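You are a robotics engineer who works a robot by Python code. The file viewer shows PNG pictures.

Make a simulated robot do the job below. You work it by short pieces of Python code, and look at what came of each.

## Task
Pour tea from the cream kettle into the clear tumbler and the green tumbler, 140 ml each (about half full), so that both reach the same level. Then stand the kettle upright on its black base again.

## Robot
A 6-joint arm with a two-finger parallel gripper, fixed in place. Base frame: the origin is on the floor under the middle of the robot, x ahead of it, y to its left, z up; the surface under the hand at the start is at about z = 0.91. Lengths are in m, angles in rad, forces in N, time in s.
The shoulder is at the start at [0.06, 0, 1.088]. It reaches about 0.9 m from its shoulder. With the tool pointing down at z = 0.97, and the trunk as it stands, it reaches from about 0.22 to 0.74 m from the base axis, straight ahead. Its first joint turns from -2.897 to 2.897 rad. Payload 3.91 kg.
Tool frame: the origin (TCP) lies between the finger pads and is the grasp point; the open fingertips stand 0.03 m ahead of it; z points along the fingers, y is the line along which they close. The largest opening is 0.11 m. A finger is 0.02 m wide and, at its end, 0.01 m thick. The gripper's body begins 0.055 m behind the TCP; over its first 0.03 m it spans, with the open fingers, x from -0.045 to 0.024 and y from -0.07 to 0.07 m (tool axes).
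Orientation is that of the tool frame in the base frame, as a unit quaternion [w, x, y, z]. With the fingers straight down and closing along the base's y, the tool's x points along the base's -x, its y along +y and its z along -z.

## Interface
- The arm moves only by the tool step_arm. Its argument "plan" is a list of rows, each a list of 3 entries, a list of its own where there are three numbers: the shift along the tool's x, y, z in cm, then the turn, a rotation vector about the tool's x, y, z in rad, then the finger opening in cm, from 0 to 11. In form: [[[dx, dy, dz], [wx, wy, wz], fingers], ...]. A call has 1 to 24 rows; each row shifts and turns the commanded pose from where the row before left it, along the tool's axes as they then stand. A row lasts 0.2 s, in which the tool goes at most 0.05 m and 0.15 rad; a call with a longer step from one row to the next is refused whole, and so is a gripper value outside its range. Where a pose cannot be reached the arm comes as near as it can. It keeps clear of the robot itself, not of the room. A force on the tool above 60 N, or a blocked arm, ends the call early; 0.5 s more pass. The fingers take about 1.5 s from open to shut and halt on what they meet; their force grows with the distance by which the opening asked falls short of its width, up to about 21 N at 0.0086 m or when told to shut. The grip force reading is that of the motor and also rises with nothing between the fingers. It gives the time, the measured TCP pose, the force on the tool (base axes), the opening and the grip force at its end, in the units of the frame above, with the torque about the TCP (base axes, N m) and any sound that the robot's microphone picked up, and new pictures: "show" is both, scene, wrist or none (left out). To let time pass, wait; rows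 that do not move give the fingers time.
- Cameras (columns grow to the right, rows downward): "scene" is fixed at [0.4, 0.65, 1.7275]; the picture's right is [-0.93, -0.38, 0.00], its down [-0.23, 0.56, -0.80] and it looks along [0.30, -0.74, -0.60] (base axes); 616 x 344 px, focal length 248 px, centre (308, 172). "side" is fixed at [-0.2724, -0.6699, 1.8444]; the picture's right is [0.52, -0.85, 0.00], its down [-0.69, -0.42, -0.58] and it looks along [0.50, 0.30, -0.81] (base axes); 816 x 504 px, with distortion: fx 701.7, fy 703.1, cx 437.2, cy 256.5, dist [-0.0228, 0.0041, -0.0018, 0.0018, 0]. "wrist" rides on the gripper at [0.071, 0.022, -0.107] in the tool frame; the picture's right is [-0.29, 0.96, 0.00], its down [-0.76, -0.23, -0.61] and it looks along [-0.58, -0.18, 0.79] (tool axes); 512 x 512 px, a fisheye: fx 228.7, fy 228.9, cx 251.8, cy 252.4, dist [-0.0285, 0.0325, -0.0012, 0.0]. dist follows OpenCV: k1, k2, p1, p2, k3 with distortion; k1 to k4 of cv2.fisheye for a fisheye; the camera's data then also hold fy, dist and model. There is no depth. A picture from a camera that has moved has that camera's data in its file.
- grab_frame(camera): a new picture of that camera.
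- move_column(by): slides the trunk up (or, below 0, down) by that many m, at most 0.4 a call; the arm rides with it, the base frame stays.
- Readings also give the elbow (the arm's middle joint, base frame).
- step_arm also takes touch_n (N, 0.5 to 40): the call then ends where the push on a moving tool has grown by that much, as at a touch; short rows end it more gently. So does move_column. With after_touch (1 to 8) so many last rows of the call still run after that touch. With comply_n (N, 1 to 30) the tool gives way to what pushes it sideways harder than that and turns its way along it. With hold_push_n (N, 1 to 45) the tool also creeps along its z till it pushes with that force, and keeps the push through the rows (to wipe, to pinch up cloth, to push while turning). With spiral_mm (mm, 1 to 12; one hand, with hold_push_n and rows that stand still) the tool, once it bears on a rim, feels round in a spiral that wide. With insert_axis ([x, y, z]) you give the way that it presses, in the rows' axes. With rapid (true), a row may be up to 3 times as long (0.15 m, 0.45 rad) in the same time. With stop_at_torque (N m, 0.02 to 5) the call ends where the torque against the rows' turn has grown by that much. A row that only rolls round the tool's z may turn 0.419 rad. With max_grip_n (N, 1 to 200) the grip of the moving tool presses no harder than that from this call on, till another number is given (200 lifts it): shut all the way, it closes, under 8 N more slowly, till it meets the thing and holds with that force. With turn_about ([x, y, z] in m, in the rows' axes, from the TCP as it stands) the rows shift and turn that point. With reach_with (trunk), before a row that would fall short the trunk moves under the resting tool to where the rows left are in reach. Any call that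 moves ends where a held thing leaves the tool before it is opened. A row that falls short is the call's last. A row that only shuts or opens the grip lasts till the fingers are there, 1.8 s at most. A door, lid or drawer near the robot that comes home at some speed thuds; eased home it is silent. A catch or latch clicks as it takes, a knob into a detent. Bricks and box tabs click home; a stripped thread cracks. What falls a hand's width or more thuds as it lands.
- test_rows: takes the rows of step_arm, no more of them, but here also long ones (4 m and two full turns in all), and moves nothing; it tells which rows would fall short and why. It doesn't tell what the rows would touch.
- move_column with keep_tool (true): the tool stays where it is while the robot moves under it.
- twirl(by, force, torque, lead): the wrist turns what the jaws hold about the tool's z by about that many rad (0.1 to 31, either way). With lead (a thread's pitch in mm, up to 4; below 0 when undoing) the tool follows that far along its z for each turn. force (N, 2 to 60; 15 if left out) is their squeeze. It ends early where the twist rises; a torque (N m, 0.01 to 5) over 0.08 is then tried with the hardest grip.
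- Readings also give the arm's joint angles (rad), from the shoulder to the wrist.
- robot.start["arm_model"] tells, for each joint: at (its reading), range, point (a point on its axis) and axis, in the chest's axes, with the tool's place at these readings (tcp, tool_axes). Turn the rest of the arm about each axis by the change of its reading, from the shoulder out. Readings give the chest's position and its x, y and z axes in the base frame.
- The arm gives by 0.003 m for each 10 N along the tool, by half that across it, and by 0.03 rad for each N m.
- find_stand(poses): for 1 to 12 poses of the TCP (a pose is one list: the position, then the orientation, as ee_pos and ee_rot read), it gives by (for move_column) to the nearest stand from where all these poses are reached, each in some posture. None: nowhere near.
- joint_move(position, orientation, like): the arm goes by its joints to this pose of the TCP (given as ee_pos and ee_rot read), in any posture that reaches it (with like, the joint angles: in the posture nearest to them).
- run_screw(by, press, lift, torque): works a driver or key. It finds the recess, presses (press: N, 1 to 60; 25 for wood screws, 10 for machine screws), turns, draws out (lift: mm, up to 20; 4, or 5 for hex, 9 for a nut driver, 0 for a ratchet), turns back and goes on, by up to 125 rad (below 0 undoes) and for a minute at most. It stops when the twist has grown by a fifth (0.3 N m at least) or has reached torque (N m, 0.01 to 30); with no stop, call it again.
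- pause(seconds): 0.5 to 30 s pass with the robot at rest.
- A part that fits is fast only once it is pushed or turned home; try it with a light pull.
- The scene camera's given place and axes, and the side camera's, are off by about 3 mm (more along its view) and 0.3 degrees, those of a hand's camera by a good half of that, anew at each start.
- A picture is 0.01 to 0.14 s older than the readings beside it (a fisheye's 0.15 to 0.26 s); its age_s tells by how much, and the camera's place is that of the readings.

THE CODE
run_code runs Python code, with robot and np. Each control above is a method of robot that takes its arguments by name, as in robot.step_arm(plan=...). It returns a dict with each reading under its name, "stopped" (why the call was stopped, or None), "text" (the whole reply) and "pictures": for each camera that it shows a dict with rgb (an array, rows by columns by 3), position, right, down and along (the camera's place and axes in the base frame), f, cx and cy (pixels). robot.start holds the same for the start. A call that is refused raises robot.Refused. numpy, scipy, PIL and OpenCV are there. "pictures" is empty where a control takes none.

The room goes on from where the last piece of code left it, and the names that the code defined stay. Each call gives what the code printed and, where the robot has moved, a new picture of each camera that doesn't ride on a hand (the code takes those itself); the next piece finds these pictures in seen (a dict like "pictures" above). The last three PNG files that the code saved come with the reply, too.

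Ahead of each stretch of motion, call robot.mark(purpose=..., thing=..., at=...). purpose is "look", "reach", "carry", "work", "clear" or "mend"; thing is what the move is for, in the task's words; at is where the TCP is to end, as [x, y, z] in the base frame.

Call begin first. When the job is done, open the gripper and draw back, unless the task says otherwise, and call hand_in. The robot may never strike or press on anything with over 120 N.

Request:
begin()

```text
The code runs in /workdir/runs/start0.
clock: 0.0
ee_pos: [0.0548, -0.3212, 1.2694]
ee_rot: [-0.001, 0.003, 1.0, -0.001]
ft_force: [0.4, -0.2, 0.8]
wrist_torque: [0.05, 0.02, 0.0]
grip_width: 0.1097
finger_force: 0.1
joint angles: [1.588, 0.038, 0.0, 1.375, 0.0, 1.726, -1.585]
elbow: [0.0608, 0.0176, 1.4514]
trunk travel left (down, up): [-0.528, 0.062]
chest position: [-0.0, -0.0003, 1.087]
chest axes: [[1.0, -0.0002, 0.0003], [0.0002, 1.0, 0.0], [-0.0003, 0.0, 1.0]]
at 0 s; pictures: scene, side
```

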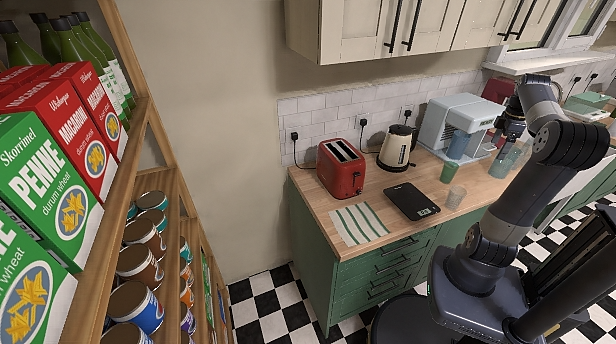

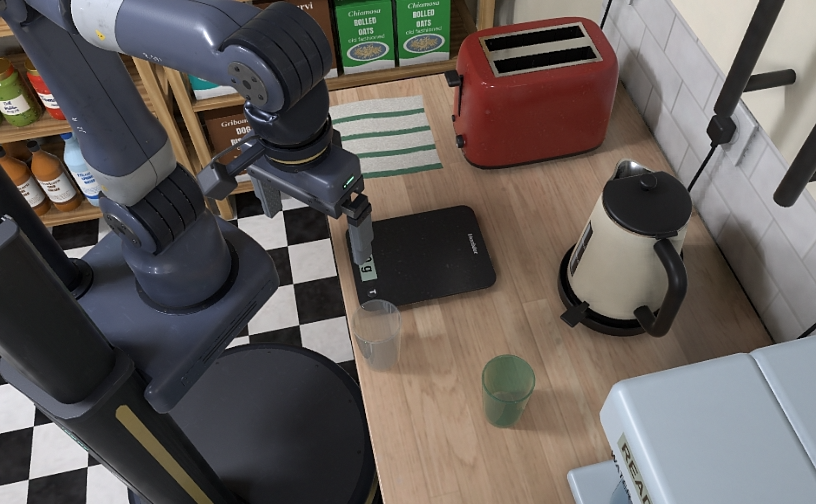

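```python
from PIL import Image
import cv2
print({k:(v if k not in('pictures',) else list(v.keys())) for k,v in robot.start.items()})
P={}
for c in ['scene','side','wrist']:
    r=robot.grab_frame(camera=c)
    P[c]=r['pictures'][c]
    print(c,{k:v for k,v in P[c].items() if k!='rgb'})
def save(rgb,name,box=None,s=1):
    im=Image.fromarray(rgb)
    if box: im=im.crop(box)
    im=im.resize((int(im.width*s),int(im.height*s)),Image.LANCZOS); im.save(name)
save(P['side']['rgb'],'a.png',(330,130,770,460),3)
save(P['scene']['rgb'],'b.png',(350,90,550,240),6)
save(P['wrist']['rgb'],'c.png',None,2)
```

```text
{'stopped': None, 'text': 'clock: 0.0\nee_pos: [0.0548, -0.3212, 1.2694]\nee_rot: [-0.001, 0.003, 1.0, -0.001]\nft_force: [0.4, -0.2, 0.8]\nwrist_torque: [0.05, 0.02, 0.0]\ngrip_width: 0.1097\nfinger_force: 0.1\njoint angles: [1.588, 0.038, 0.0, 1.375, 0.0, 1.726, -1.585]\nelbow: [0.0608, 0.0176, 1.4514]\ntrunk travel left (down, up): [-0.528, 0.062]\nchest position: [-0.0, -0.0003, 1.087]\nchest axes: [[1.0, -0.0002, 0.0003], [0.0002, 1.0, 0.0], [-0.0003, 0.0, 1.0]]', 'clock': 0.0, 'ee_pos': [0.0548, -0.3212, 1.2694], 'ee_rot': [-0.001, 0.003, 1.0, -0.001], 'ft_force': [0.4, -0.2, 0.8], 'wrist_torque': [0.05, 0.02, 0.0], 'grip_width': 0.1097, 'finger_force': 0.1, 'joint angles': [1.588, 0.038, 0.0, 1.375, 0.0, 1.726, -1.585], 'elbow': [0.0608, 0.0176, 1.4514], 'trunk travel left (down, up)': [-0.528, 0.062], 'chest position': [-0.0, -0.0003, 1.087], 'chest axes': [[1.0, -0.0002, 0.0003], [0.0002, 1.0, 0.0], [-0.0003, 0.0, 1.0]], 'pictures': ['scene', 'wrist', 'side'], 'arm_model': {'at': [1.5879, 0.0377, 0.0, 1.37532, 0.00052, 1.72683, -1.58511], 'range': [[-2.86234, 2.86234], [-1.46608, 2.05949], [0.0, 0.0], [0.03491, 2.6529], [-2.86234, 2.86234], [-2.00713, 2.00713],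 [-3.00197, 3.00197]], 'point': [[0.0603, 0.0, -0.1655], [0.0603, 0.0, 0.0001], [0.0603, -0.0041, 0.1093], [0.0607, 0.0163, 0.365], [0.0588, -0.0945, 0.3523], [0.055, -0.3201, 0.3882], [0.055, -0.3203, 0.3182]], 'axis': [[-0.0003, 0.0, -1.0], [0.9999, -0.0172, -0.0003], [0.0, 0.0, 0.0], [0.9999, -0.0172, -0.0003], [-0.0169, -0.9874, 0.1572], [0.9999, -0.0171, 0.0003], [0.0002, -0.0018, -1.0]], 'slides': [False, False, False, False, False, False, False], 'tcp': [0.055, -0.3205, 0.1832], 'tool_axes': [[-1.0, 0.0028, -0.0003], [0.0028, 1.0, -0.0018], [0.0002, -0.0018, -1.0]]}}
scene {'position': array([0.4   , 0.65  , 1.7275]), 'right': array([-0.9259, -0.3777,  0.    ]), 'down': array([-0.2283,  0.5598, -0.7966]), 'along': array([ 0.3009, -0.7376, -0.6045]), 'f': 247.5, 'cx': 308.0, 'cy': 172.0, 'age_s': 0.117}
side {'position': array([-0.2724, -0.6699,  1.8444]), 'right': array([ 0.5207, -0.8537,  0.    ]), 'down': array([-0.6947, -0.4237, -0.5813]), 'along': array([ 0.4962,  0.3027, -0.8137]), 'f': 701.7, 'cx': 437.2, 'cy': 256.5, 'fy': 703.1, 'dist': array([-0.0228,  0.0041, -0.0018,  0.0018,  0.    ]), 'model': 'radial', 'age_s': 0.056}
wrist {'position': array([-0.0165, -0.2985,  1.3772]), 'right': array([ 0.2949,  0.9555, -0.0022]), 'down': array([ 0.7581, -0.2326,  0.6091]), 'along': array([ 0.5816, -0.1813, -0.793 ]), 'f': 228.7, 'cx': 251.8, 'cy': 252.4, 'fy': 228.9, 'dist': array([-0.0285,  0.0325, -0.0012,  0.    ]), 'model': 'fisheye', 'age_s': 0.236}
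at 0 s; pictures: a.png, b.png, c.png
```

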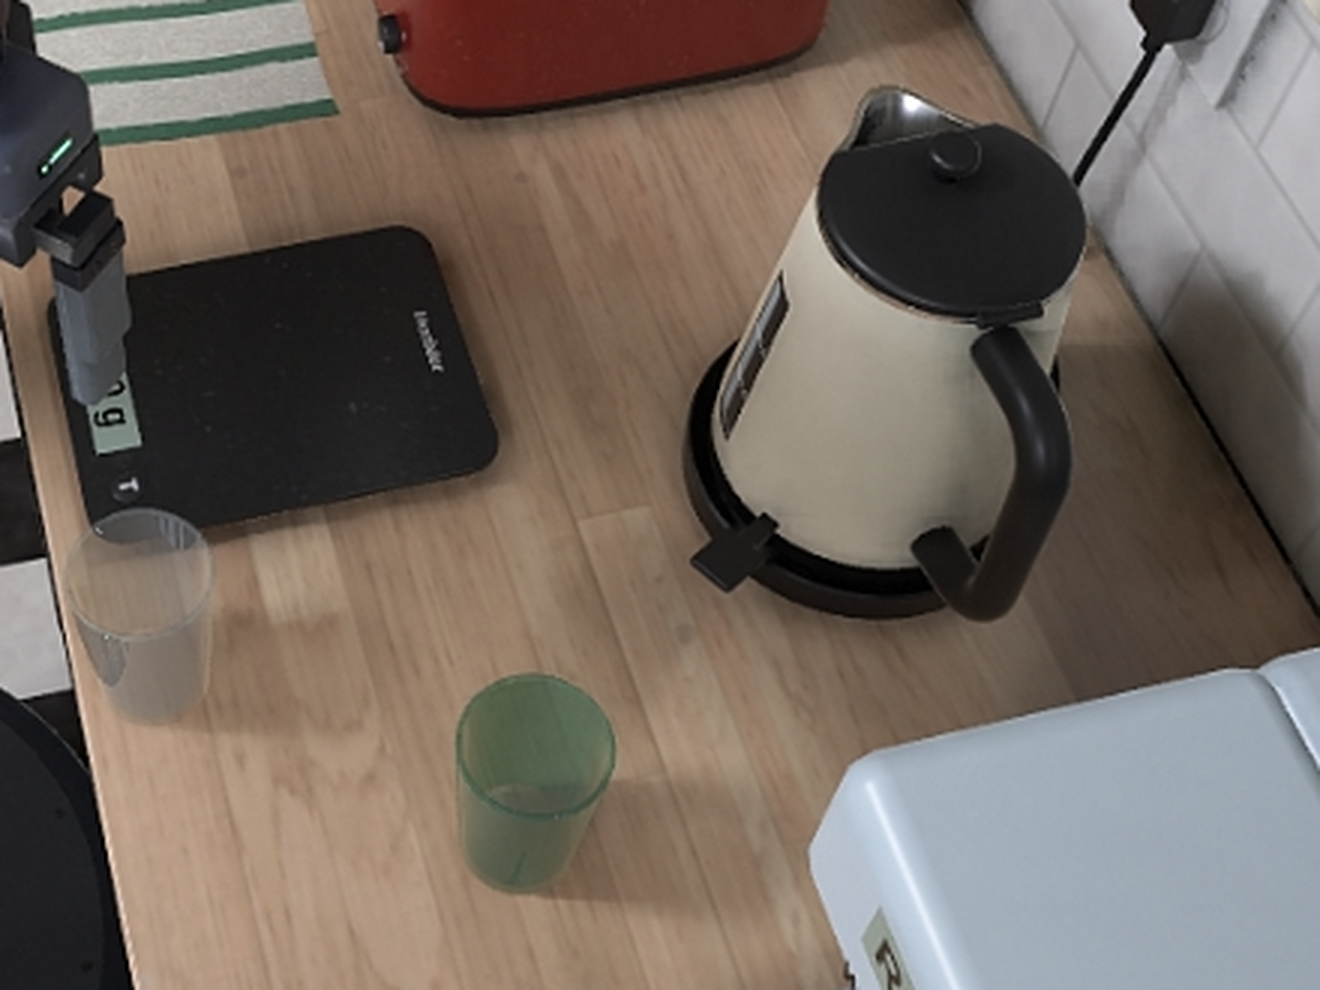

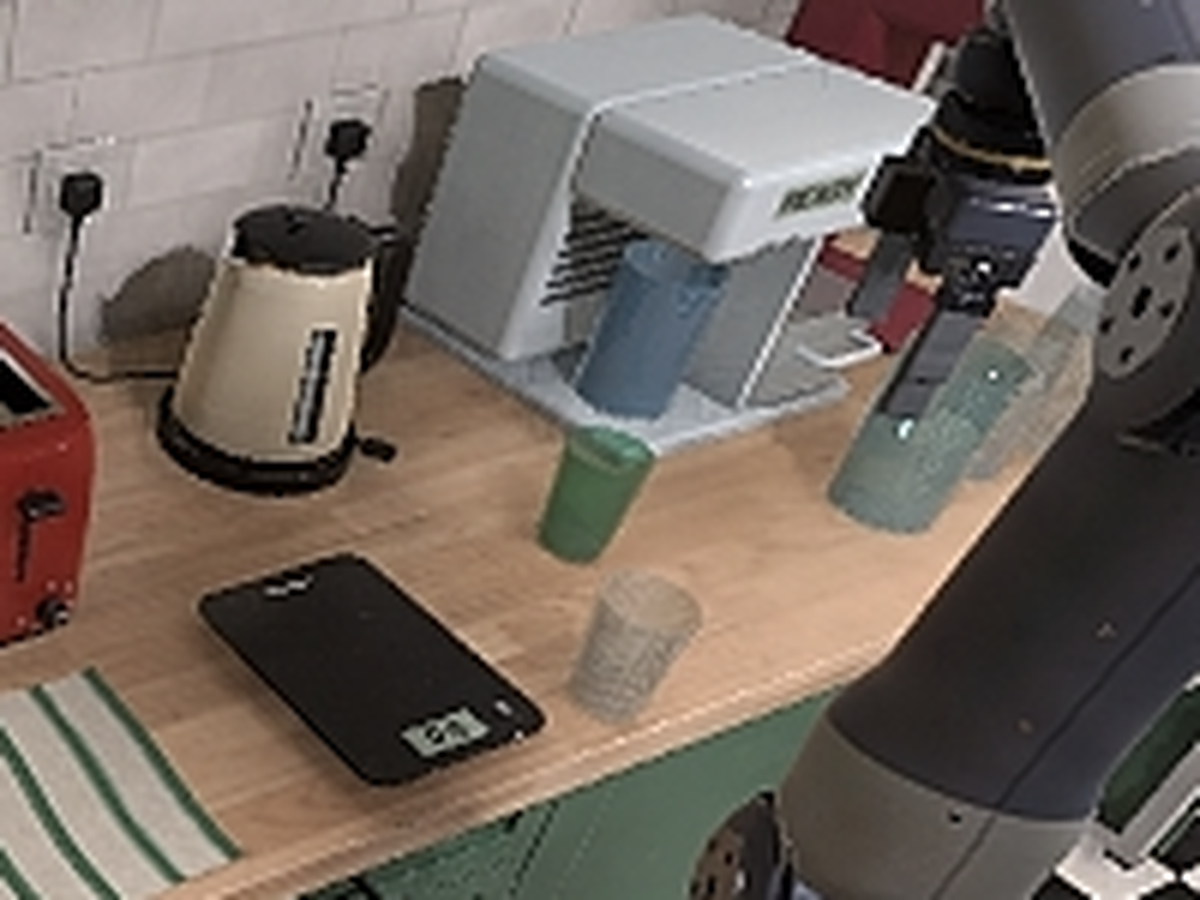

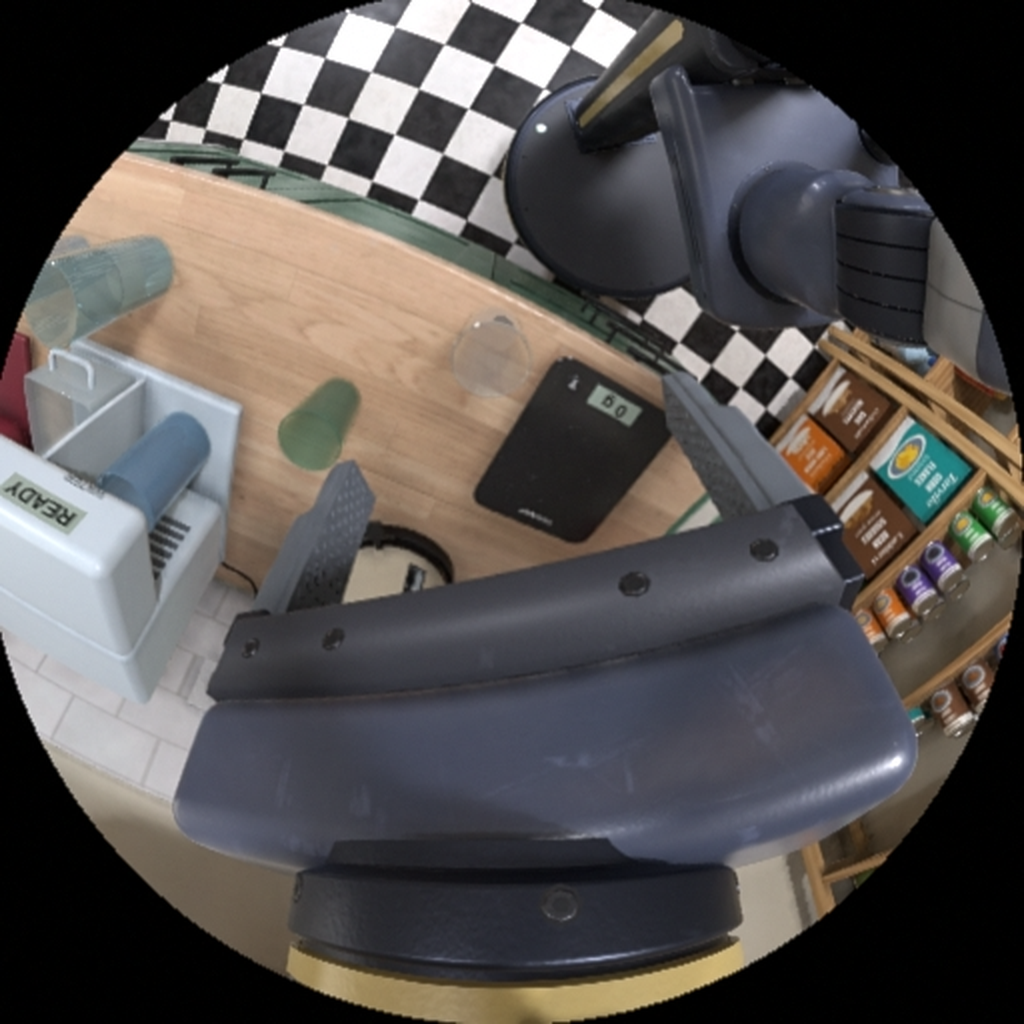

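```python
from scipy.spatial.transform import Rotation as R
from scipy.optimize import least_squares
np.set_printoptions(precision=4,suppress=True,linewidth=150)
def KD(c):
    K=np.array([[c['f'],0,c['cx']],[0,c.get('fy',c['f']),c['cy']],[0,0,1.]])
    return K,np.array(c.get('dist',np.zeros(5)),float)
def Rm(c): return np.array([c['right'],c['down'],c['along']],float)
def ray(c,u,v):
    K,D=KD(c); p=np.array([[[u,v]]],float)
    if c.get('model')=='fisheye':
        x=(u-K[0,2])/K[0,0]; y=(v-K[1,2])/K[1,1]; td=np.hypot(x,y); t=td
        for i in range(30):
            f=t*(1+D[0]*t**2+D[1]*t**4+D[2]*t**6+D[3]*t**8)-td
            t-=f/(1+3*D[0]*t**2+5*D[1]*t**4+7*D[2]*t**6+9*D[3]*t**8)
        d=np.array([x/td*np.sin(t),y/td*np.sin(t),np.cos(t)])
    else:
        q=cv2.undistortPoints(p,K,D)[0,0]; d=np.array([q[0],q[1],1])
    d=Rm(c).T@d; return d/np.linalg.norm(d)
def proj(c,X):
    X=np.atleast_2d(np.array(X,float)); K,D=KD(c)
    Y=(X-c['position'])@Rm(c).T
    if c.get('model')=='fisheye':
        r=np.hypot(Y[:,0],Y[:,1]); t=np.arctan2(r,Y[:,2]); td=t*(1+D[0]*t**2+D[1]*t**4+D[2]*t**6+D[3]*t**8)
        return np.stack([K[0,0]*td*Y[:,0]/r+K[0,2],K[1,1]*td*Y[:,1]/r+K[1,2]],1)
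    return cv2.projectPoints(Y.reshape(-1,1,3),np.zeros(3),np.zeros(3),K,D)[0].reshape(-1,2)
def onz(c,u,v,z):
    d=ray(c,u,v); return c['position']+d*(z-c['position'][2])/d[2]
def tri(obs):
    A=np.zeros((3,3));b=np.zeros(3)
    for c,u,v in obs:
        d=ray(c,u,v);M=np.eye(3)-np.outer(d,d);A+=M;b+=M@c['position']
    X=np.linalg.solve(A,b)
    return X,[np.round(proj(c,X)[0]-[u,v],1) for c,u,v in obs]
S,C,W=P['side'],P['scene'],P['wrist']
sa=lambda x,y:(S,330+(x+.5)/3-.5,130+(y+.5)/3-.5)
sb=lambda x,y:(C,350+(x+.5)/6-.5,90+(y+.5)/6-.5)
sw=lambda x,y:(W,(x+.5)/2-.5,(y+.5)/2-.5)
print('green rim',tri([sa(536,745),sb(610,447),sw(310,438)]))
print('green bot',tri([sa(520,840),sb(572,540),sw(340,398)]))
print('clear rim',tri([sa(140,573),sb(652,598),sw(492,358)]))
print('clear bot',tri([sa(152,672),sb(606,695),sw(497,340)]))
print('knob',tri([sa(957,152),sb(295,222)]))
print('switch',tri([sa(728,558),sb(378,448)]))
print('T',tri([sa(127,487),sb(505,709),sw(573,382)]))
print('logo',tri([sa(428,342),sb(290,585),sw(537,517)]))
for z in [0.9,0.91]:
  print(z,[onz(*sa(x,y),z) for x,y in [(0,290),(135,985),(1100,250),(1320,620)]])
save(P['side']['rgb'],'a.png',(540,140,720,350),6)
save(P['scene']['rgb'],'b.png',(365,110,435,180),14)
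save(P['side']['rgb'],'c.png',None,2)
```

```text
green rim (array([ 0.1184, -0.5399,  1.0154]), [array([ 0.4, -1.4]), array([0.4, 0.9]), array([-1.3,  1.6])])
green bot (array([ 0.1182, -0.5406,  0.9178]), [array([ 0.3, -2.1]), array([0.2, 0.7]), array([-1.5,  0.4])])
clear rim (array([ 0.0998, -0.3468,  1.0165]), [array([ 0.7, -1.2]), array([0.5, 0.5]), array([-0.7,  0.5])])
clear bot (array([ 0.1038, -0.3459,  0.9216]), [array([ 2.3, -3.8]), array([-0.5, -0.2]), array([-0.8, -3.8])])
knob (array([ 0.4037, -0.5855,  1.1484]), [array([ 0.3, -0.4]), array([0.1, 0.1])])
switch (array([ 0.2863, -0.5653,  0.9549]), [array([ 1.9, -1.7]), array([0.5, 0.5])])
T (array([ 0.1748, -0.2827,  0.9354]), [array([ 1.7, -0.5]), array([0.6, 0.3]), array([0.4, 0.1])])
logo (array([ 0.3375, -0.3668,  0.9348]), [array([ 1.2, -1.7]), array([0.5, 0.6]), array([-0.4,  0.1])])
0.9 [array([ 0.2617, -0.1289,  0.9   ]), array([-0.032 , -0.4222,  0.9   ]), array([ 0.6158, -0.6537,  0.9   ]), array([ 0.4402, -0.8324,  0.9   ])]
0.91 [array([ 0.2561, -0.1346,  0.91  ]), array([-0.0346, -0.4248,  0.91  ]), array([ 0.6064, -0.6539,  0.91  ]), array([ 0.4326, -0.8307,  0.91  ])]
at 0 s; pictures: a.png, b.png, c.png
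```

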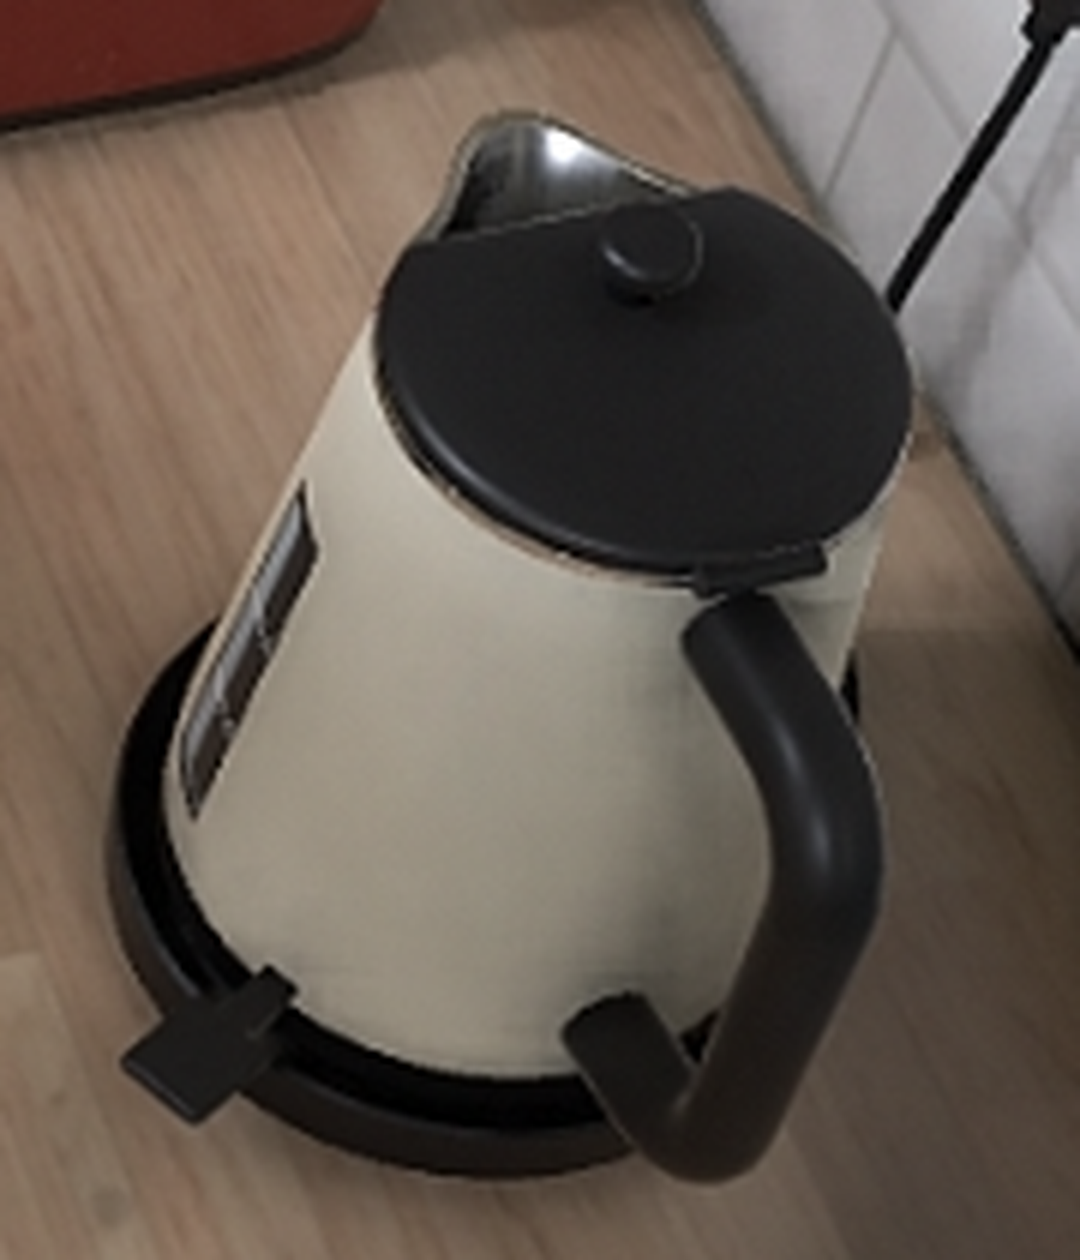

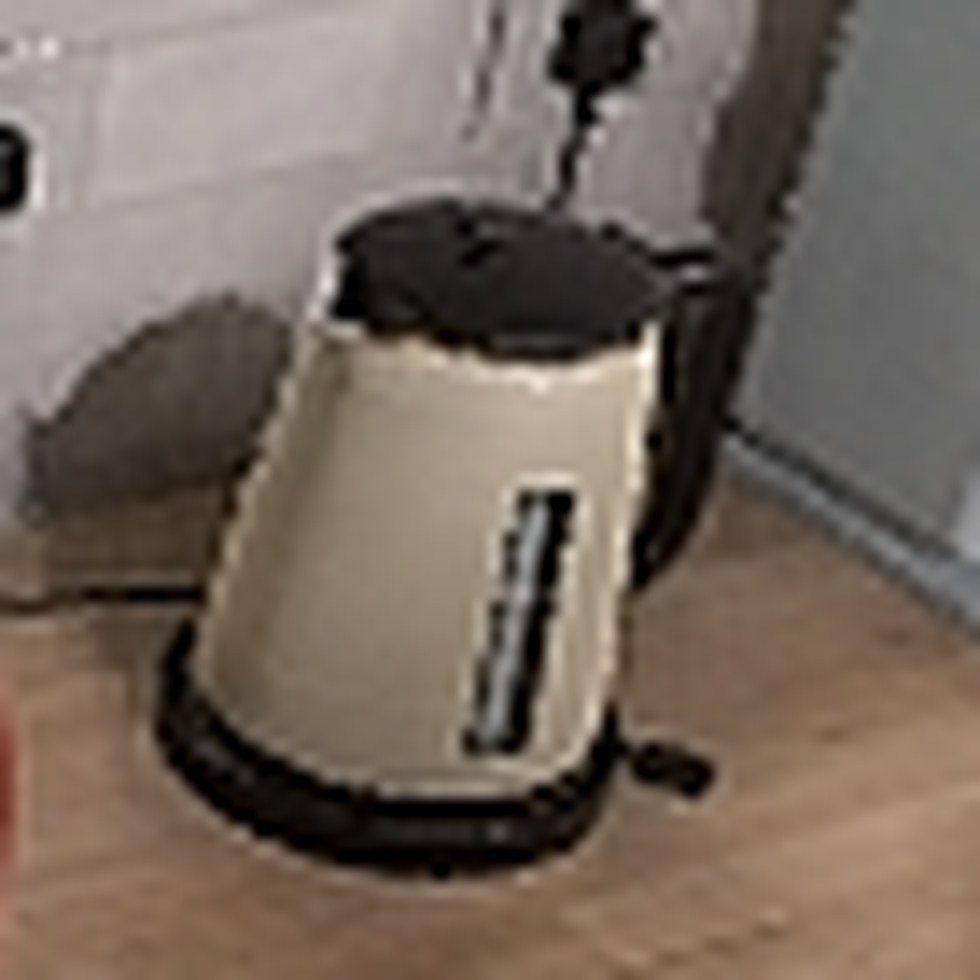

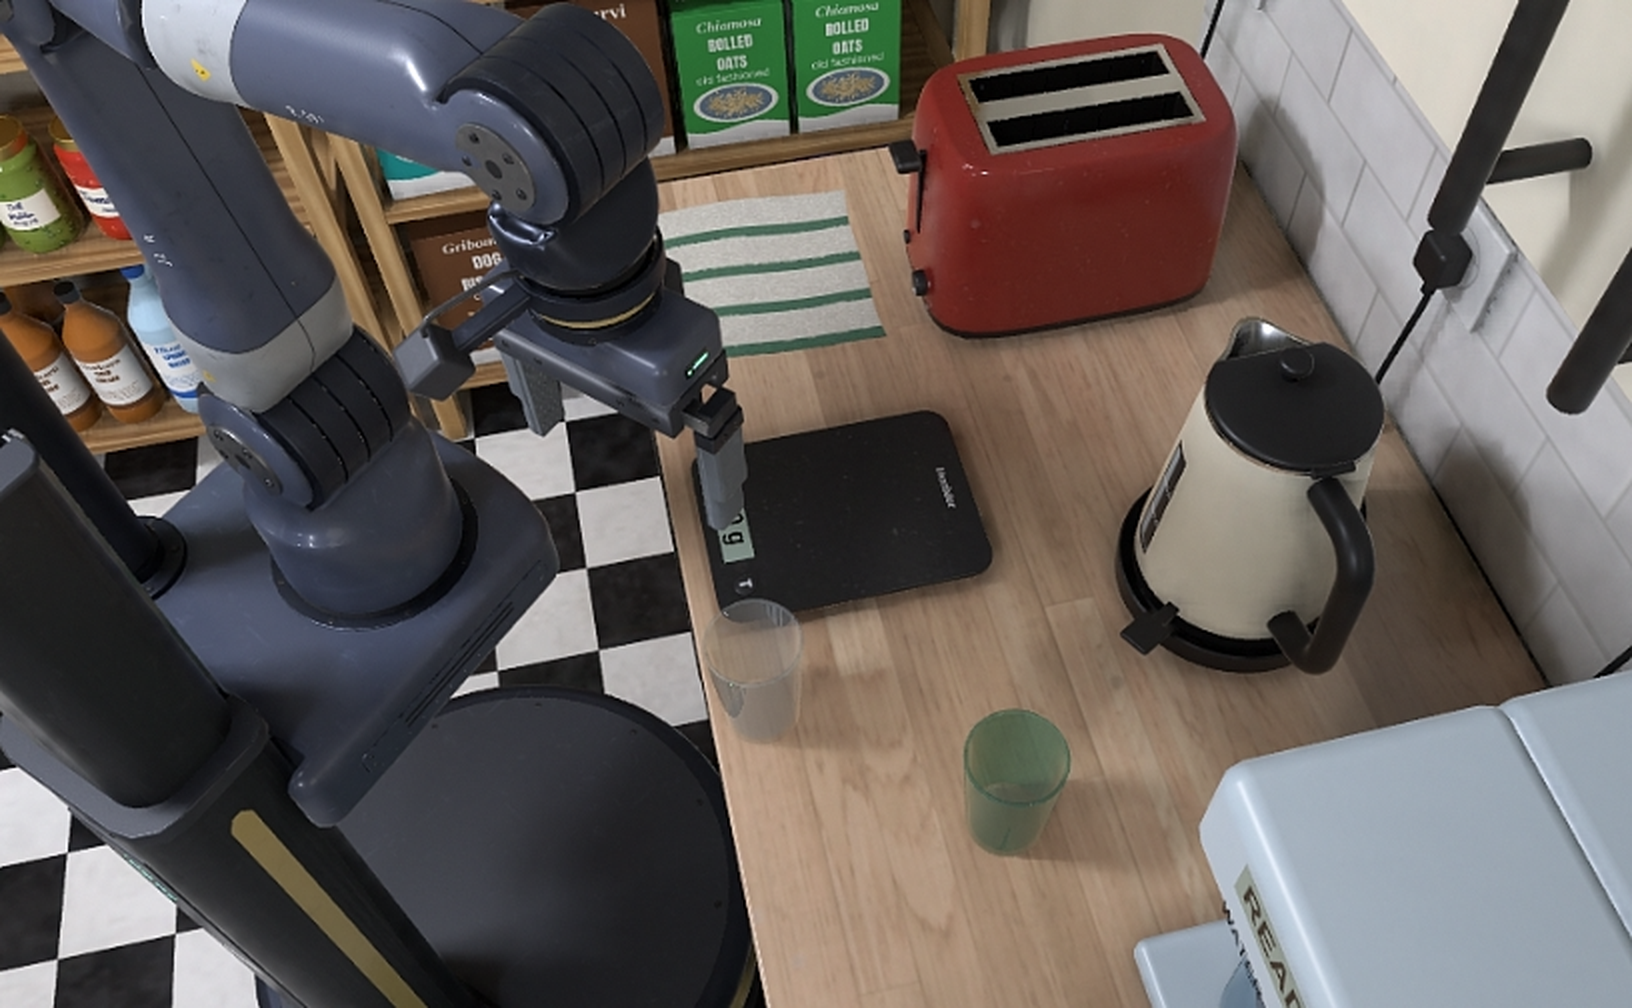

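```python
ka=lambda x,y:(S,540+(x+.5)/6-.5,140+(y+.5)/6-.5)
kb=lambda x,y:(C,365+(x+.5)/14-.5,110+(y+.5)/14-.5)
def fitcirc(P2):
    P2=np.array(P2)[:,:2];A=np.c_[2*P2,np.ones(len(P2))];s=np.linalg.lstsq(A,(P2**2).sum(1),rcond=None)[0]
    r=np.sqrt(s[2]+s[0]**2+s[1]**2);return s[:2],r,np.round((np.linalg.norm(P2-s[:2],axis=1)-r)*1000,1)
lid=[(385,295),(373,350),(395,430),(455,505),(560,565),(650,583),(860,520),(905,450),(912,390),(885,305),(830,240),(770,200)]
for z in [1.12,1.125,1.13,1.135]:
    print(z,fitcirc([onz(*ka(*p),z) for p in lid]))
    print('  sc',fitcirc([onz(*kb(*p),z) for p in [(340,240),(400,205),(470,200),(560,215),(640,255),(668,300),(630,348),(550,365),(470,355)]])[:2])
base=[(107,880),(125,960),(175,1030),(260,1105),(350,1150),(480,1178),(600,1160)]
for z in [0.91,0.915]:
    print('base',z,fitcirc([onz(*ka(*p),z) for p in base]))
    print('  sc',fitcirc([onz(*kb(*p),z) for p in [(155,720),(180,780),(250,835),(350,870),(450,880),(540,865),(600,810)]]))
cb=[(165,800),(185,880),(230,945),(340,1035),(440,1070),(540,1078)]
for z in [0.94,0.945,0.95]:
    print('cream bottom',z,fitcirc([onz(*ka(*p),z) for p in cb]))
print('knob',tri([ka(653,245),kb(490,228)]))
print('hinge',tri([ka(762,565),kb(620,238)]))
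print('spout',tri([ka(510,116),kb(335,328)]))
print('corner',tri([ka(828,850),kb(725,275)]))
```

```text
1.12 (array([ 0.3948, -0.5928]), np.float64(0.060899522088744294), array([-2.3, -1. ,  0. ,  1.3,  1.7,  0.9, -1.4, -1.6, -1.2,  0.1,  1.3,  1.8]))
  sc (array([ 0.3946, -0.6162]), np.float64(0.06385214817201935))
1.125 (array([ 0.3902, -0.5933]), np.float64(0.06047917751331359), array([-2.3, -1. ,  0. ,  1.3,  1.7,  0.9, -1.4, -1.5, -1.2,  0.1,  1.3,  1.8]))
  sc (array([ 0.3946, -0.6057]), np.float64(0.06332661608829762))
1.13 (array([ 0.3856, -0.5939]), np.float64(0.06005883293787593), array([-2.2, -1. ,  0. ,  1.3,  1.7,  0.8, -1.4, -1.5, -1.2,  0.1,  1.3,  1.8]))
  sc (array([ 0.3947, -0.5953]), np.float64(0.06280108400457995))
1.135 (array([ 0.381 , -0.5944]), np.float64(0.0596384883624386), array([-2.2, -0.9,  0. ,  1.2,  1.7,  0.8, -1.3, -1.5, -1.2,  0.1,  1.3,  1.8]))
  sc (array([ 0.3947, -0.5849]), np.float64(0.0622755519208562))
base 0.91 (array([ 0.3938, -0.5915]), np.float64(0.08946478918567762), array([-0.4,  0.9, -0.4, -0.3, -0.2,  0.6, -0.2]))
  sc (array([ 0.3954, -0.6073]), np.float64(0.08887355419795938), array([ 0.3, -0.3,  0.1, -0.3, -0.1,  0.8, -0.4]))
base 0.915 (array([ 0.3903, -0.5919]), np.float64(0.08898606064765897), array([-0.4,  0.9, -0.4, -0.3, -0.2,  0.6, -0.2]))
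  sc (array([ 0.3955, -0.5996]), np.float64(0.08832998505913282), array([ 0.3, -0.3,  0.1, -0.3, -0.1,  0.7, -0.4]))
cream bottom 0.94 (array([ 0.3962, -0.5927]), np.float64(0.08008880022369028), array([ 0. ,  0.3, -0.5,  0.3,  0.1, -0.1]))
cream bottom 0.945 (array([ 0.3925, -0.5932]), np.float64(0.07964602711320494), array([ 0. ,  0.3, -0.5,  0.3,  0.1, -0.1]))
cream bottom 0.95 (array([ 0.3888, -0.5936]), np.float64(0.07920325400272835), array([ 0. ,  0.3, -0.5,  0.3,  0.1, -0.1]))
knob (array([ 0.4004, -0.5859,  1.1525]), [array([ 0.7, -0.8]), array([0.1, 0.2])])
hinge (array([ 0.3521, -0.6379,  1.1305]), [array([ 2.6, -2.7]), array([0.5, 0.7])])
spout (array([ 0.4446, -0.5393,  1.1267]), [array([ 0.3, -0.3]), array([0.1, 0.1])])
corner (array([ 0.3101, -0.676 ,  1.1048]), [array([ 2.9, -2.9]), array([0.6, 0.7])])
at 0 s; pictures: none, as the robot has not moved
```

```python
e1=np.array([1,1,0])/2**.5; e2=np.array([1,-1,0])/2**.5; ez=np.array([0,0,1.])
K0=np.array([0.393,-0.593,0])
def onplane(c,u,v,p0,n):
    d=ray(c,u,v); return c['position']+d*((p0-c['position'])@n)/(d@n)
def loc(X): return np.array([(X-K0)@e1,(X-K0)@e2,X[2]])
for nm,p,z in [('spout',(510,116),1.122),('hingeL',(697,580),1.127),('hingeR',(825,552),1.127),('chordL',(415,245),1.127),('chordR',(727,188),1.127),('knob',(653,245),1.148),('spL',(435,215),1.122),('spL2',(465,140),1.122),('spR',(560,123),1.122),('spR2',(640,168),1.122)]:
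    print(nm,loc(onz(*ka(*p),z)))
for nm,p in [('topattach',(728,618)),('t1',(775,700)),('t2',(815,780)),('corner',(828,850)),('v1',(815,920)),('v2',(770,1020)),('v3',(730,1100)),('botcorner',(700,1135)),('b1',(650,1095)),('botattach',(600,1012))]:
    print(nm,loc(onplane(*ka(*p),K0,e2)))
for a,b in [((768,850),(884,850)),((722,1000),(818,1045)),((682,640),(772,598)),((561,1035),(640,995))]:
    m=onplane(*ka((a[0]+b[0])/2,(a[1]+b[1])/2),K0,e2);D=np.linalg.norm(m-S['position'])
    print('w',np.linalg.norm(ray(*ka(*a))-ray(*ka(*b)))*D)
X,r=tri([sa(860,765),sb(742,178)]);print('machine top front',X,loc(X),r)
X,r=tri([sa(1265,672),sb(598,108)]);print('machine top mid',X,loc(X),r)
X,r=tri([(S,568,471),sb(660,455),sw(240,405)]);print('machine tray corner',X,loc(X),r)
print('cupboard', loc(onplane(C,320,65,K0+e2*(-0.13),e2)), loc(onplane(C,286,46,K0+e2*(0.19),e2)))
print(tri([(S,784,200),(C,391,53)]),tri([(S,724,112),(C,391,53)]),tri([(S,784,200),(C,409,50)]))
save(P['scene']['rgb'],'c.png',(270,0,616,260),4)
save(P['wrist']['rgb'],'b.png',(100,170,440,360),4)
save(P['side']['rgb'],'a.png',(180,110,400,280),6)
```

```text
spout [0.0779 0.0006 1.122 ]
hingeL [-0.0621 -0.0155  1.127 ]
hingeR [-0.0616  0.0144  1.127 ]
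chordL [ 0.0416 -0.0386  1.127 ]
chordR [0.041  0.0375 1.127 ]
knob [0.0126 0.0014 1.148 ]
spL [ 0.053  -0.0281  1.122 ]
spL2 [ 0.0733 -0.0125  1.122 ]
spR [0.0731 0.0112 1.122 ]
spR2 [0.0555 0.0236 1.122 ]
topattach [-0.0582 -0.      1.1035]
t1 [-0.0819 -0.      1.1048]
t2 [-0.1028 -0.      1.1039]
corner [-0.1152 -0.      1.095 ]
v1 [-0.1209  0.      1.0761]
v2 [-0.1226 -0.      1.0371]
v3 [-0.1229  0.      1.0022]
botcorner [-0.1196 -0.      0.9804]
b1 [-0.0995  0.      0.9654]
botattach [-0.0722  0.      0.9602]
w 0.02353597224907246
w 0.02262413168103331
w 0.020942581673025682
w 0.021219908838646634
machine top front [ 0.078  -0.6663  1.2095] [-0.2746 -0.1709  1.2095] [array([ 2.7, -2.3]), array([0.6, 0.5])]
machine top mid [ 0.1798 -0.7701  1.2117] [-0.276  -0.0255  1.2117] [array([ 2.7, -2.5]), array([0.4, 0.5])]
machine tray corner [ 0.0652 -0.6504  0.9535] [-0.2724 -0.1912  0.9535] [array([-6.7, -0. ]), array([-2.1,  0.1]), array([-4. ,  0.1])]
cupboard [ 0.5301 -0.13    1.5252] [0.5339 0.19   1.5264]
(array([ 0.4344, -0.7465,  1.3563]), [array([  71. , -112.7]), array([14. , 22.3])]) (array([ 0.4494, -0.6487,  1.3911]), [array([ 54.4, -91.5]), array([10.6, 20. ])]) (array([ 0.3672, -0.7424,  1.3914]), [array([  68.8, -102.3]), array([11.8, 19.7])])
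at 0 s; pictures: c.png, b.png, a.png
```

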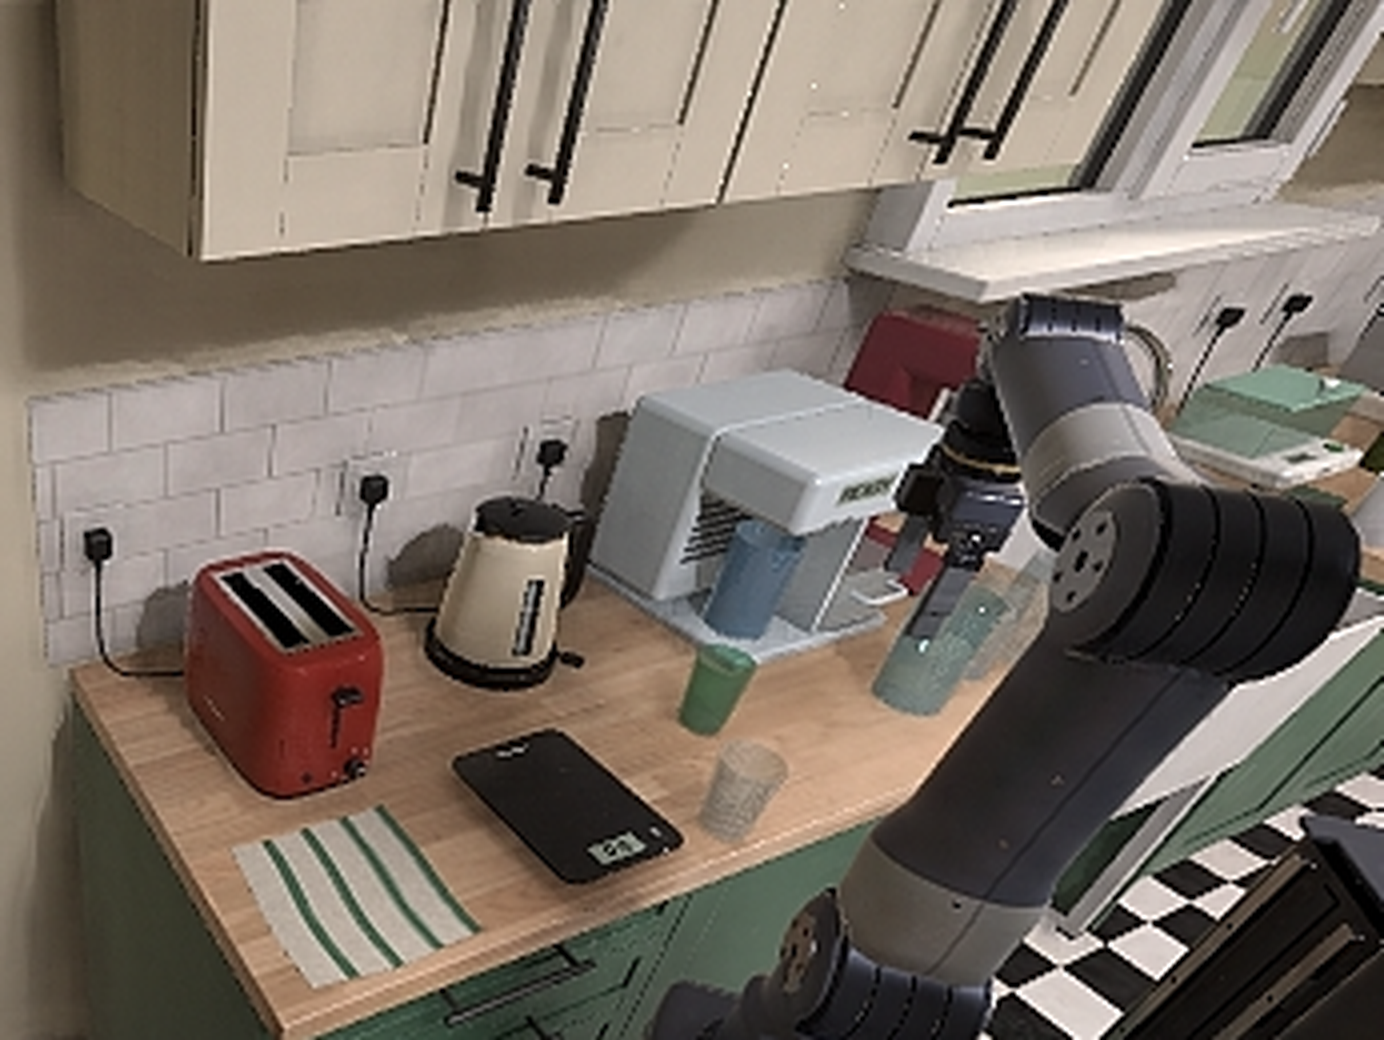

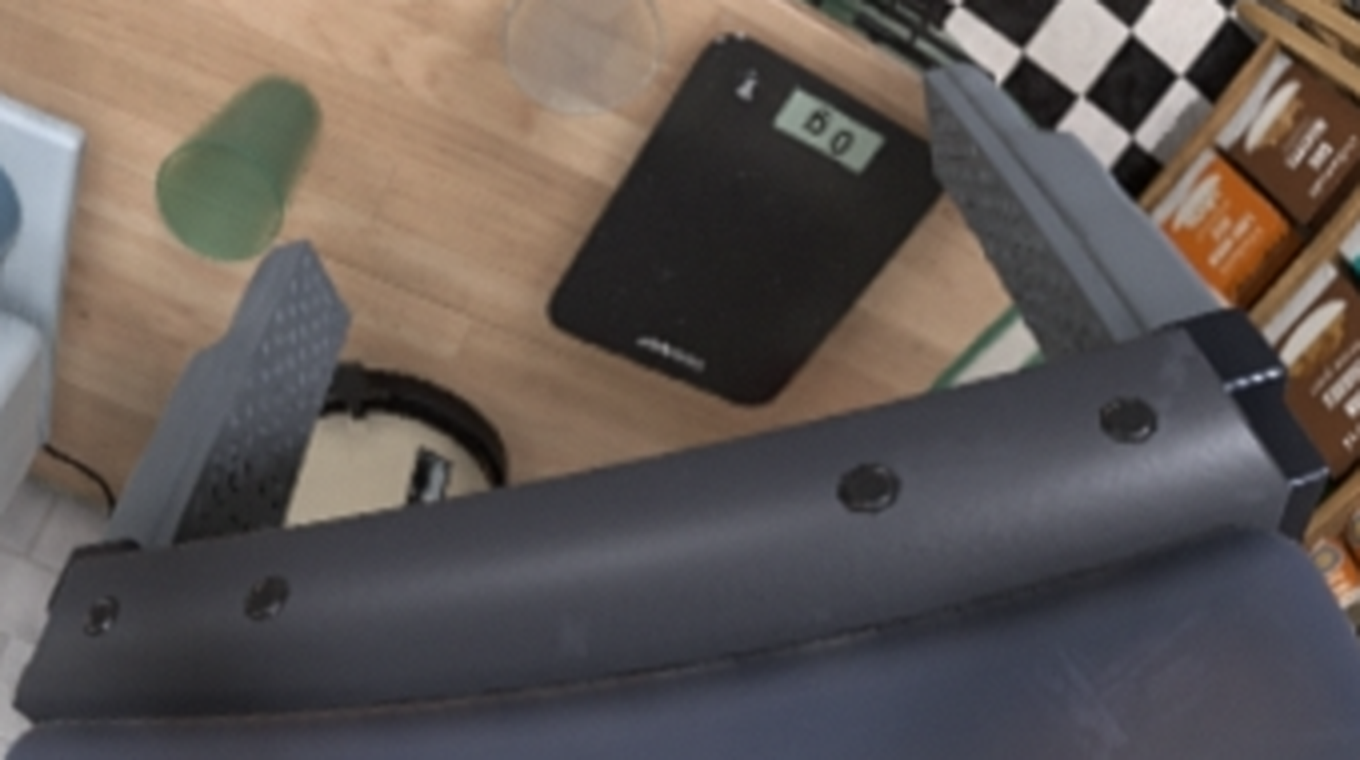

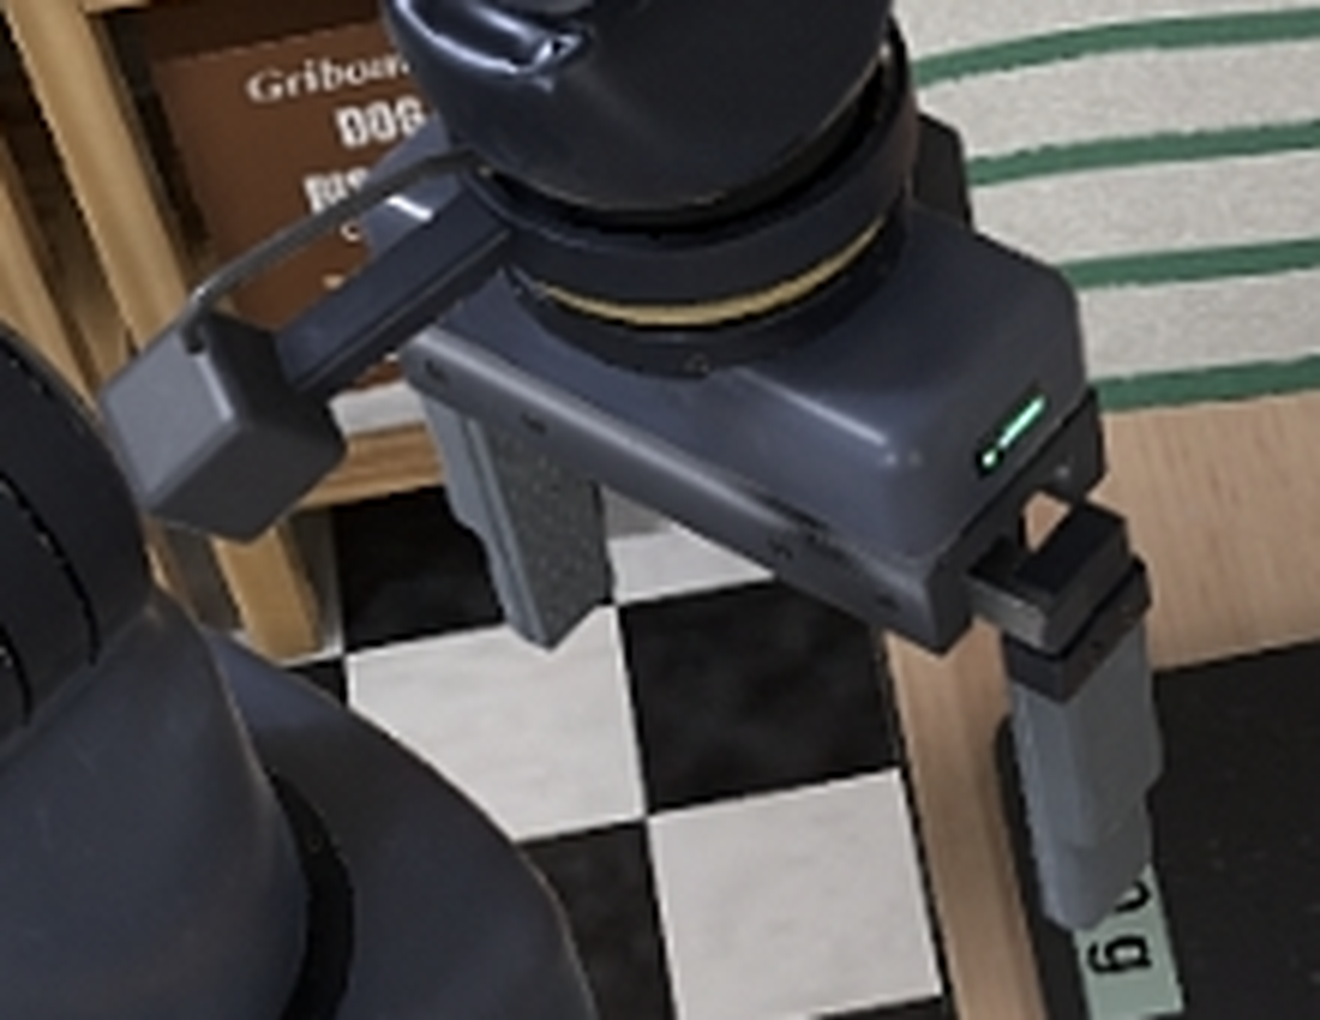

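```python
AM=robot.start['arm_model']; q0=np.array(AM['at']); rng=np.array(AM['range']); JI=[0,1,3,4,5,6]
pts=np.array(AM['point']);axs=np.array(AM['axis'])
def fk(q,chz=1.087):
    Rr=np.eye(3);t=np.zeros(3);out=[]
    for i in range(7):
        out.append(Rr@pts[i]+t+[0,0,chz])
        if i==2: continue
        Ri=R.from_rotvec(axs[i]/np.linalg.norm(axs[i])*(q[i]-q0[i])).as_matrix()
        t=t+Rr@(pts[i]-Ri@pts[i]);Rr=Rr@Ri
    return Rr@np.array(AM['tcp'])+t+[0,0,chz], Rr@np.array(AM['tool_axes']).T, np.array(out)
def ik(p,Rt,qs,chz=1.087,lim=False):
    def f(x):
        q=np.zeros(7);q[JI]=x;pp,RR,_=fk(q,chz)
        return np.r_[(pp-p)*5,R.from_matrix(RR@Rt.T).as_rotvec()]
    x0=np.array(qs)[JI]
    s=least_squares(f,x0,method='lm')
    q=np.zeros(7);q[JI]=s.x
    return q,np.linalg.norm(s.fun),bool(np.all((q>=rng[:,0]-1e-6)&(q<=rng[:,1]+1e-6)))
D=np.radians
def hv(h): return np.array([np.cos(D(h)),np.sin(D(h)),0])
def Rtool(h,p,camup=False):
    z=hv(h)*np.cos(D(p))-ez*np.sin(D(p)); x=hv(h)*np.sin(D(p))+ez*np.cos(D(p))
    if not camup: x=-x
    return np.c_[x,np.cross(z,x),z]
def quat(Rt):
    x,y,z,w=R.from_matrix(Rt).as_quat();return [w,x,y,z]
def interp(a,b,n):
    rv=R.from_matrix(a[1].T@b[1]).as_rotvec()
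    return [(a[0]+(b[0]-a[0])*s,a[1]@R.from_rotvec(rv*s).as_matrix()) for s in np.arange(1,n+1)/n]
print('straight from behind',[robot.find_stand(poses=[list(K0-0.1*e1+1.05*ez)+quat(Rtool(45,p))])['text'] for p in (0,40,90)])
G=np.array([0.1184,-0.540,0]);CL=np.array([0.0998,-0.3468,0])
def kpose(lip,h,th,p0=40,camup=False,off=(-0.176,-0.072)):
    a,z=off;t=D(th)
    return (lip+hv(h)*(a*np.cos(t)+z*np.sin(t))+ez*(-a*np.sin(t)+z*np.cos(t)),Rtool(h,p0+th,camup))
for hp in (-135,-160):
  way=[('start',fk(q0)[:2]),('pre',(K0-0.122*e1+1.05*ez-0.08*Rtool(-17,40)[:,2],Rtool(-17,40))),('pinch',(K0-0.122*e1+1.05*ez,Rtool(-17,40))),('grasp',(K0-0.098*hv(3)+1.05*ez,Rtool(3,40))),('lift',(K0-0.098*hv(3)+1.12*ez,Rtool(3,40))),
   ('mid',kpose(np.array([0.34,-0.56,1.18]),-65,10)),('g0',kpose(G+1.13*ez-0.06*hv(hp),hp,30)),('g1',kpose(G+1.05*ez,hp,65)),('g2',kpose(G+1.04*ez,hp,90)),('c1',kpose(CL+1.07*ez,hp,65)),('c2',kpose(CL+1.04*ez,hp,95))]
  q=q0.copy()
  for (n0,a),(n1,b) in zip(way,way[1:]):
    ok=True
    for p_,R_ in interp(a,b,10):
        q,e,l=ik(p_,R_,q);ok&=l and e<1e-3
    print(n1,q.round(2),ok,'wrist',loc(fk(q)[2][5]),'elbow',fk(q)[2][3])
```

```text
straight from behind ['by: None', 'by: None', 'by: None']
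pre [ 1.51  0.99  0.    0.72  0.88  1.2  -1.45] True wrist [-0.2245 -0.1928  1.2332] elbow [ 0.0779 -0.2879  1.3112]
pinch [ 1.42  1.12  0.    0.63  0.88  1.11 -1.42] True wrist [-0.1957 -0.1387  1.1818] elbow [ 0.1077 -0.3119  1.2713]
grasp [ 1.44  1.03  0.    0.82  0.9   1.34 -1.74] True wrist [-0.1895 -0.1706  1.1818] elbow [ 0.0981 -0.2935  1.3012]
lift [ 1.44  0.96  0.    0.73  0.88  1.44 -1.61] True wrist [-0.1895 -0.1707  1.2518] elbow [ 0.0962 -0.2788  1.3203]
mid [ 1.08  0.11  0.    1.85 -0.07  0.48  0.11] True wrist [ 0.0945 -0.3593  1.2967] elbow [ 0.0648 -0.0082  1.4522]
g0 [ 0.84  0.36  0.    1.4  -0.35  1.38  1.58] True wrist [ 0.1618 -0.2318  1.3483] elbow [ 0.1262 -0.0732  1.4388]
g1 [1.33 0.53 0.   1.07 0.23 1.68 1.04] True wrist [-0.0701 -0.2317  1.3771] elbow [ 0.0986 -0.1537  1.4163]
g2 [1.54 0.82 0.   0.62 0.59 2.14 1.03] False wrist [-0.2165 -0.2317  1.373 ] elbow [ 0.067  -0.2454  1.3575]
c1 [ 1.23 -0.    0.    1.64  0.24  1.61  1.12] False wrist [ 0.0533 -0.3815  1.3971] elbow [0.0504 0.0285 1.4511]
c2 [1.63 0.31 0.   1.4  0.55 2.01 0.82] False wrist [-0.1218 -0.3815  1.3666] elbow [ 0.0558 -0.0814  1.4431]
pre [ 1.51  0.99  0.    0.72  0.88  1.2  -1.45] True wrist [-0.2245 -0.1928  1.2332] elbow [ 0.0779 -0.2879  1.3112]
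pinch [ 1.42  1.12  0.    0.63  0.88  1.11 -1.42] True wrist [-0.1957 -0.1387  1.1818] elbow [ 0.1077 -0.3119  1.2713]
grasp [ 1.44  1.03  0.    0.82  0.9   1.34 -1.74] True wrist [-0.1895 -0.1706  1.1818] elbow [ 0.0981 -0.2935  1.3012]
lift [ 1.44  0.96  0.    0.73  0.88  1.44 -1.61] True wrist [-0.1895 -0.1707  1.2518] elbow [ 0.0962 -0.2788  1.3203]
mid [ 1.08  0.11  0.    1.85 -0.07  0.48  0.11] True wrist [ 0.0945 -0.3593  1.2967] elbow [ 0.0648 -0.0082  1.4522]
g0 [ 0.88  0.74  0.    0.82 -0.33  1.69  1.89] True wrist [ 0.132  -0.0972  1.3483] elbow [ 0.2031 -0.1722  1.3759]
g1 [1.3  0.64 0.   0.91 0.26 1.62 1.5 ] True wrist [-0.0782 -0.1952  1.3771] elbow [ 0.111  -0.1856  1.3976]
g2 [1.57 0.74 0.   0.75 0.68 1.85 1.35] True wrist [-0.2108 -0.257   1.373 ] elbow [ 0.0611 -0.2231  1.3763]
c1 [1.21 0.1  0.   1.55 0.26 1.49 1.57] True wrist [ 0.0453 -0.3449  1.3971] elbow [ 0.0628 -0.0061  1.4523]
c2 [1.69 0.23 0.   1.5  0.7  1.78 1.12] True wrist [-0.1135 -0.4189  1.3666] elbow [ 0.0544 -0.0521  1.4486]
at 0 s; pictures: scene, side
```

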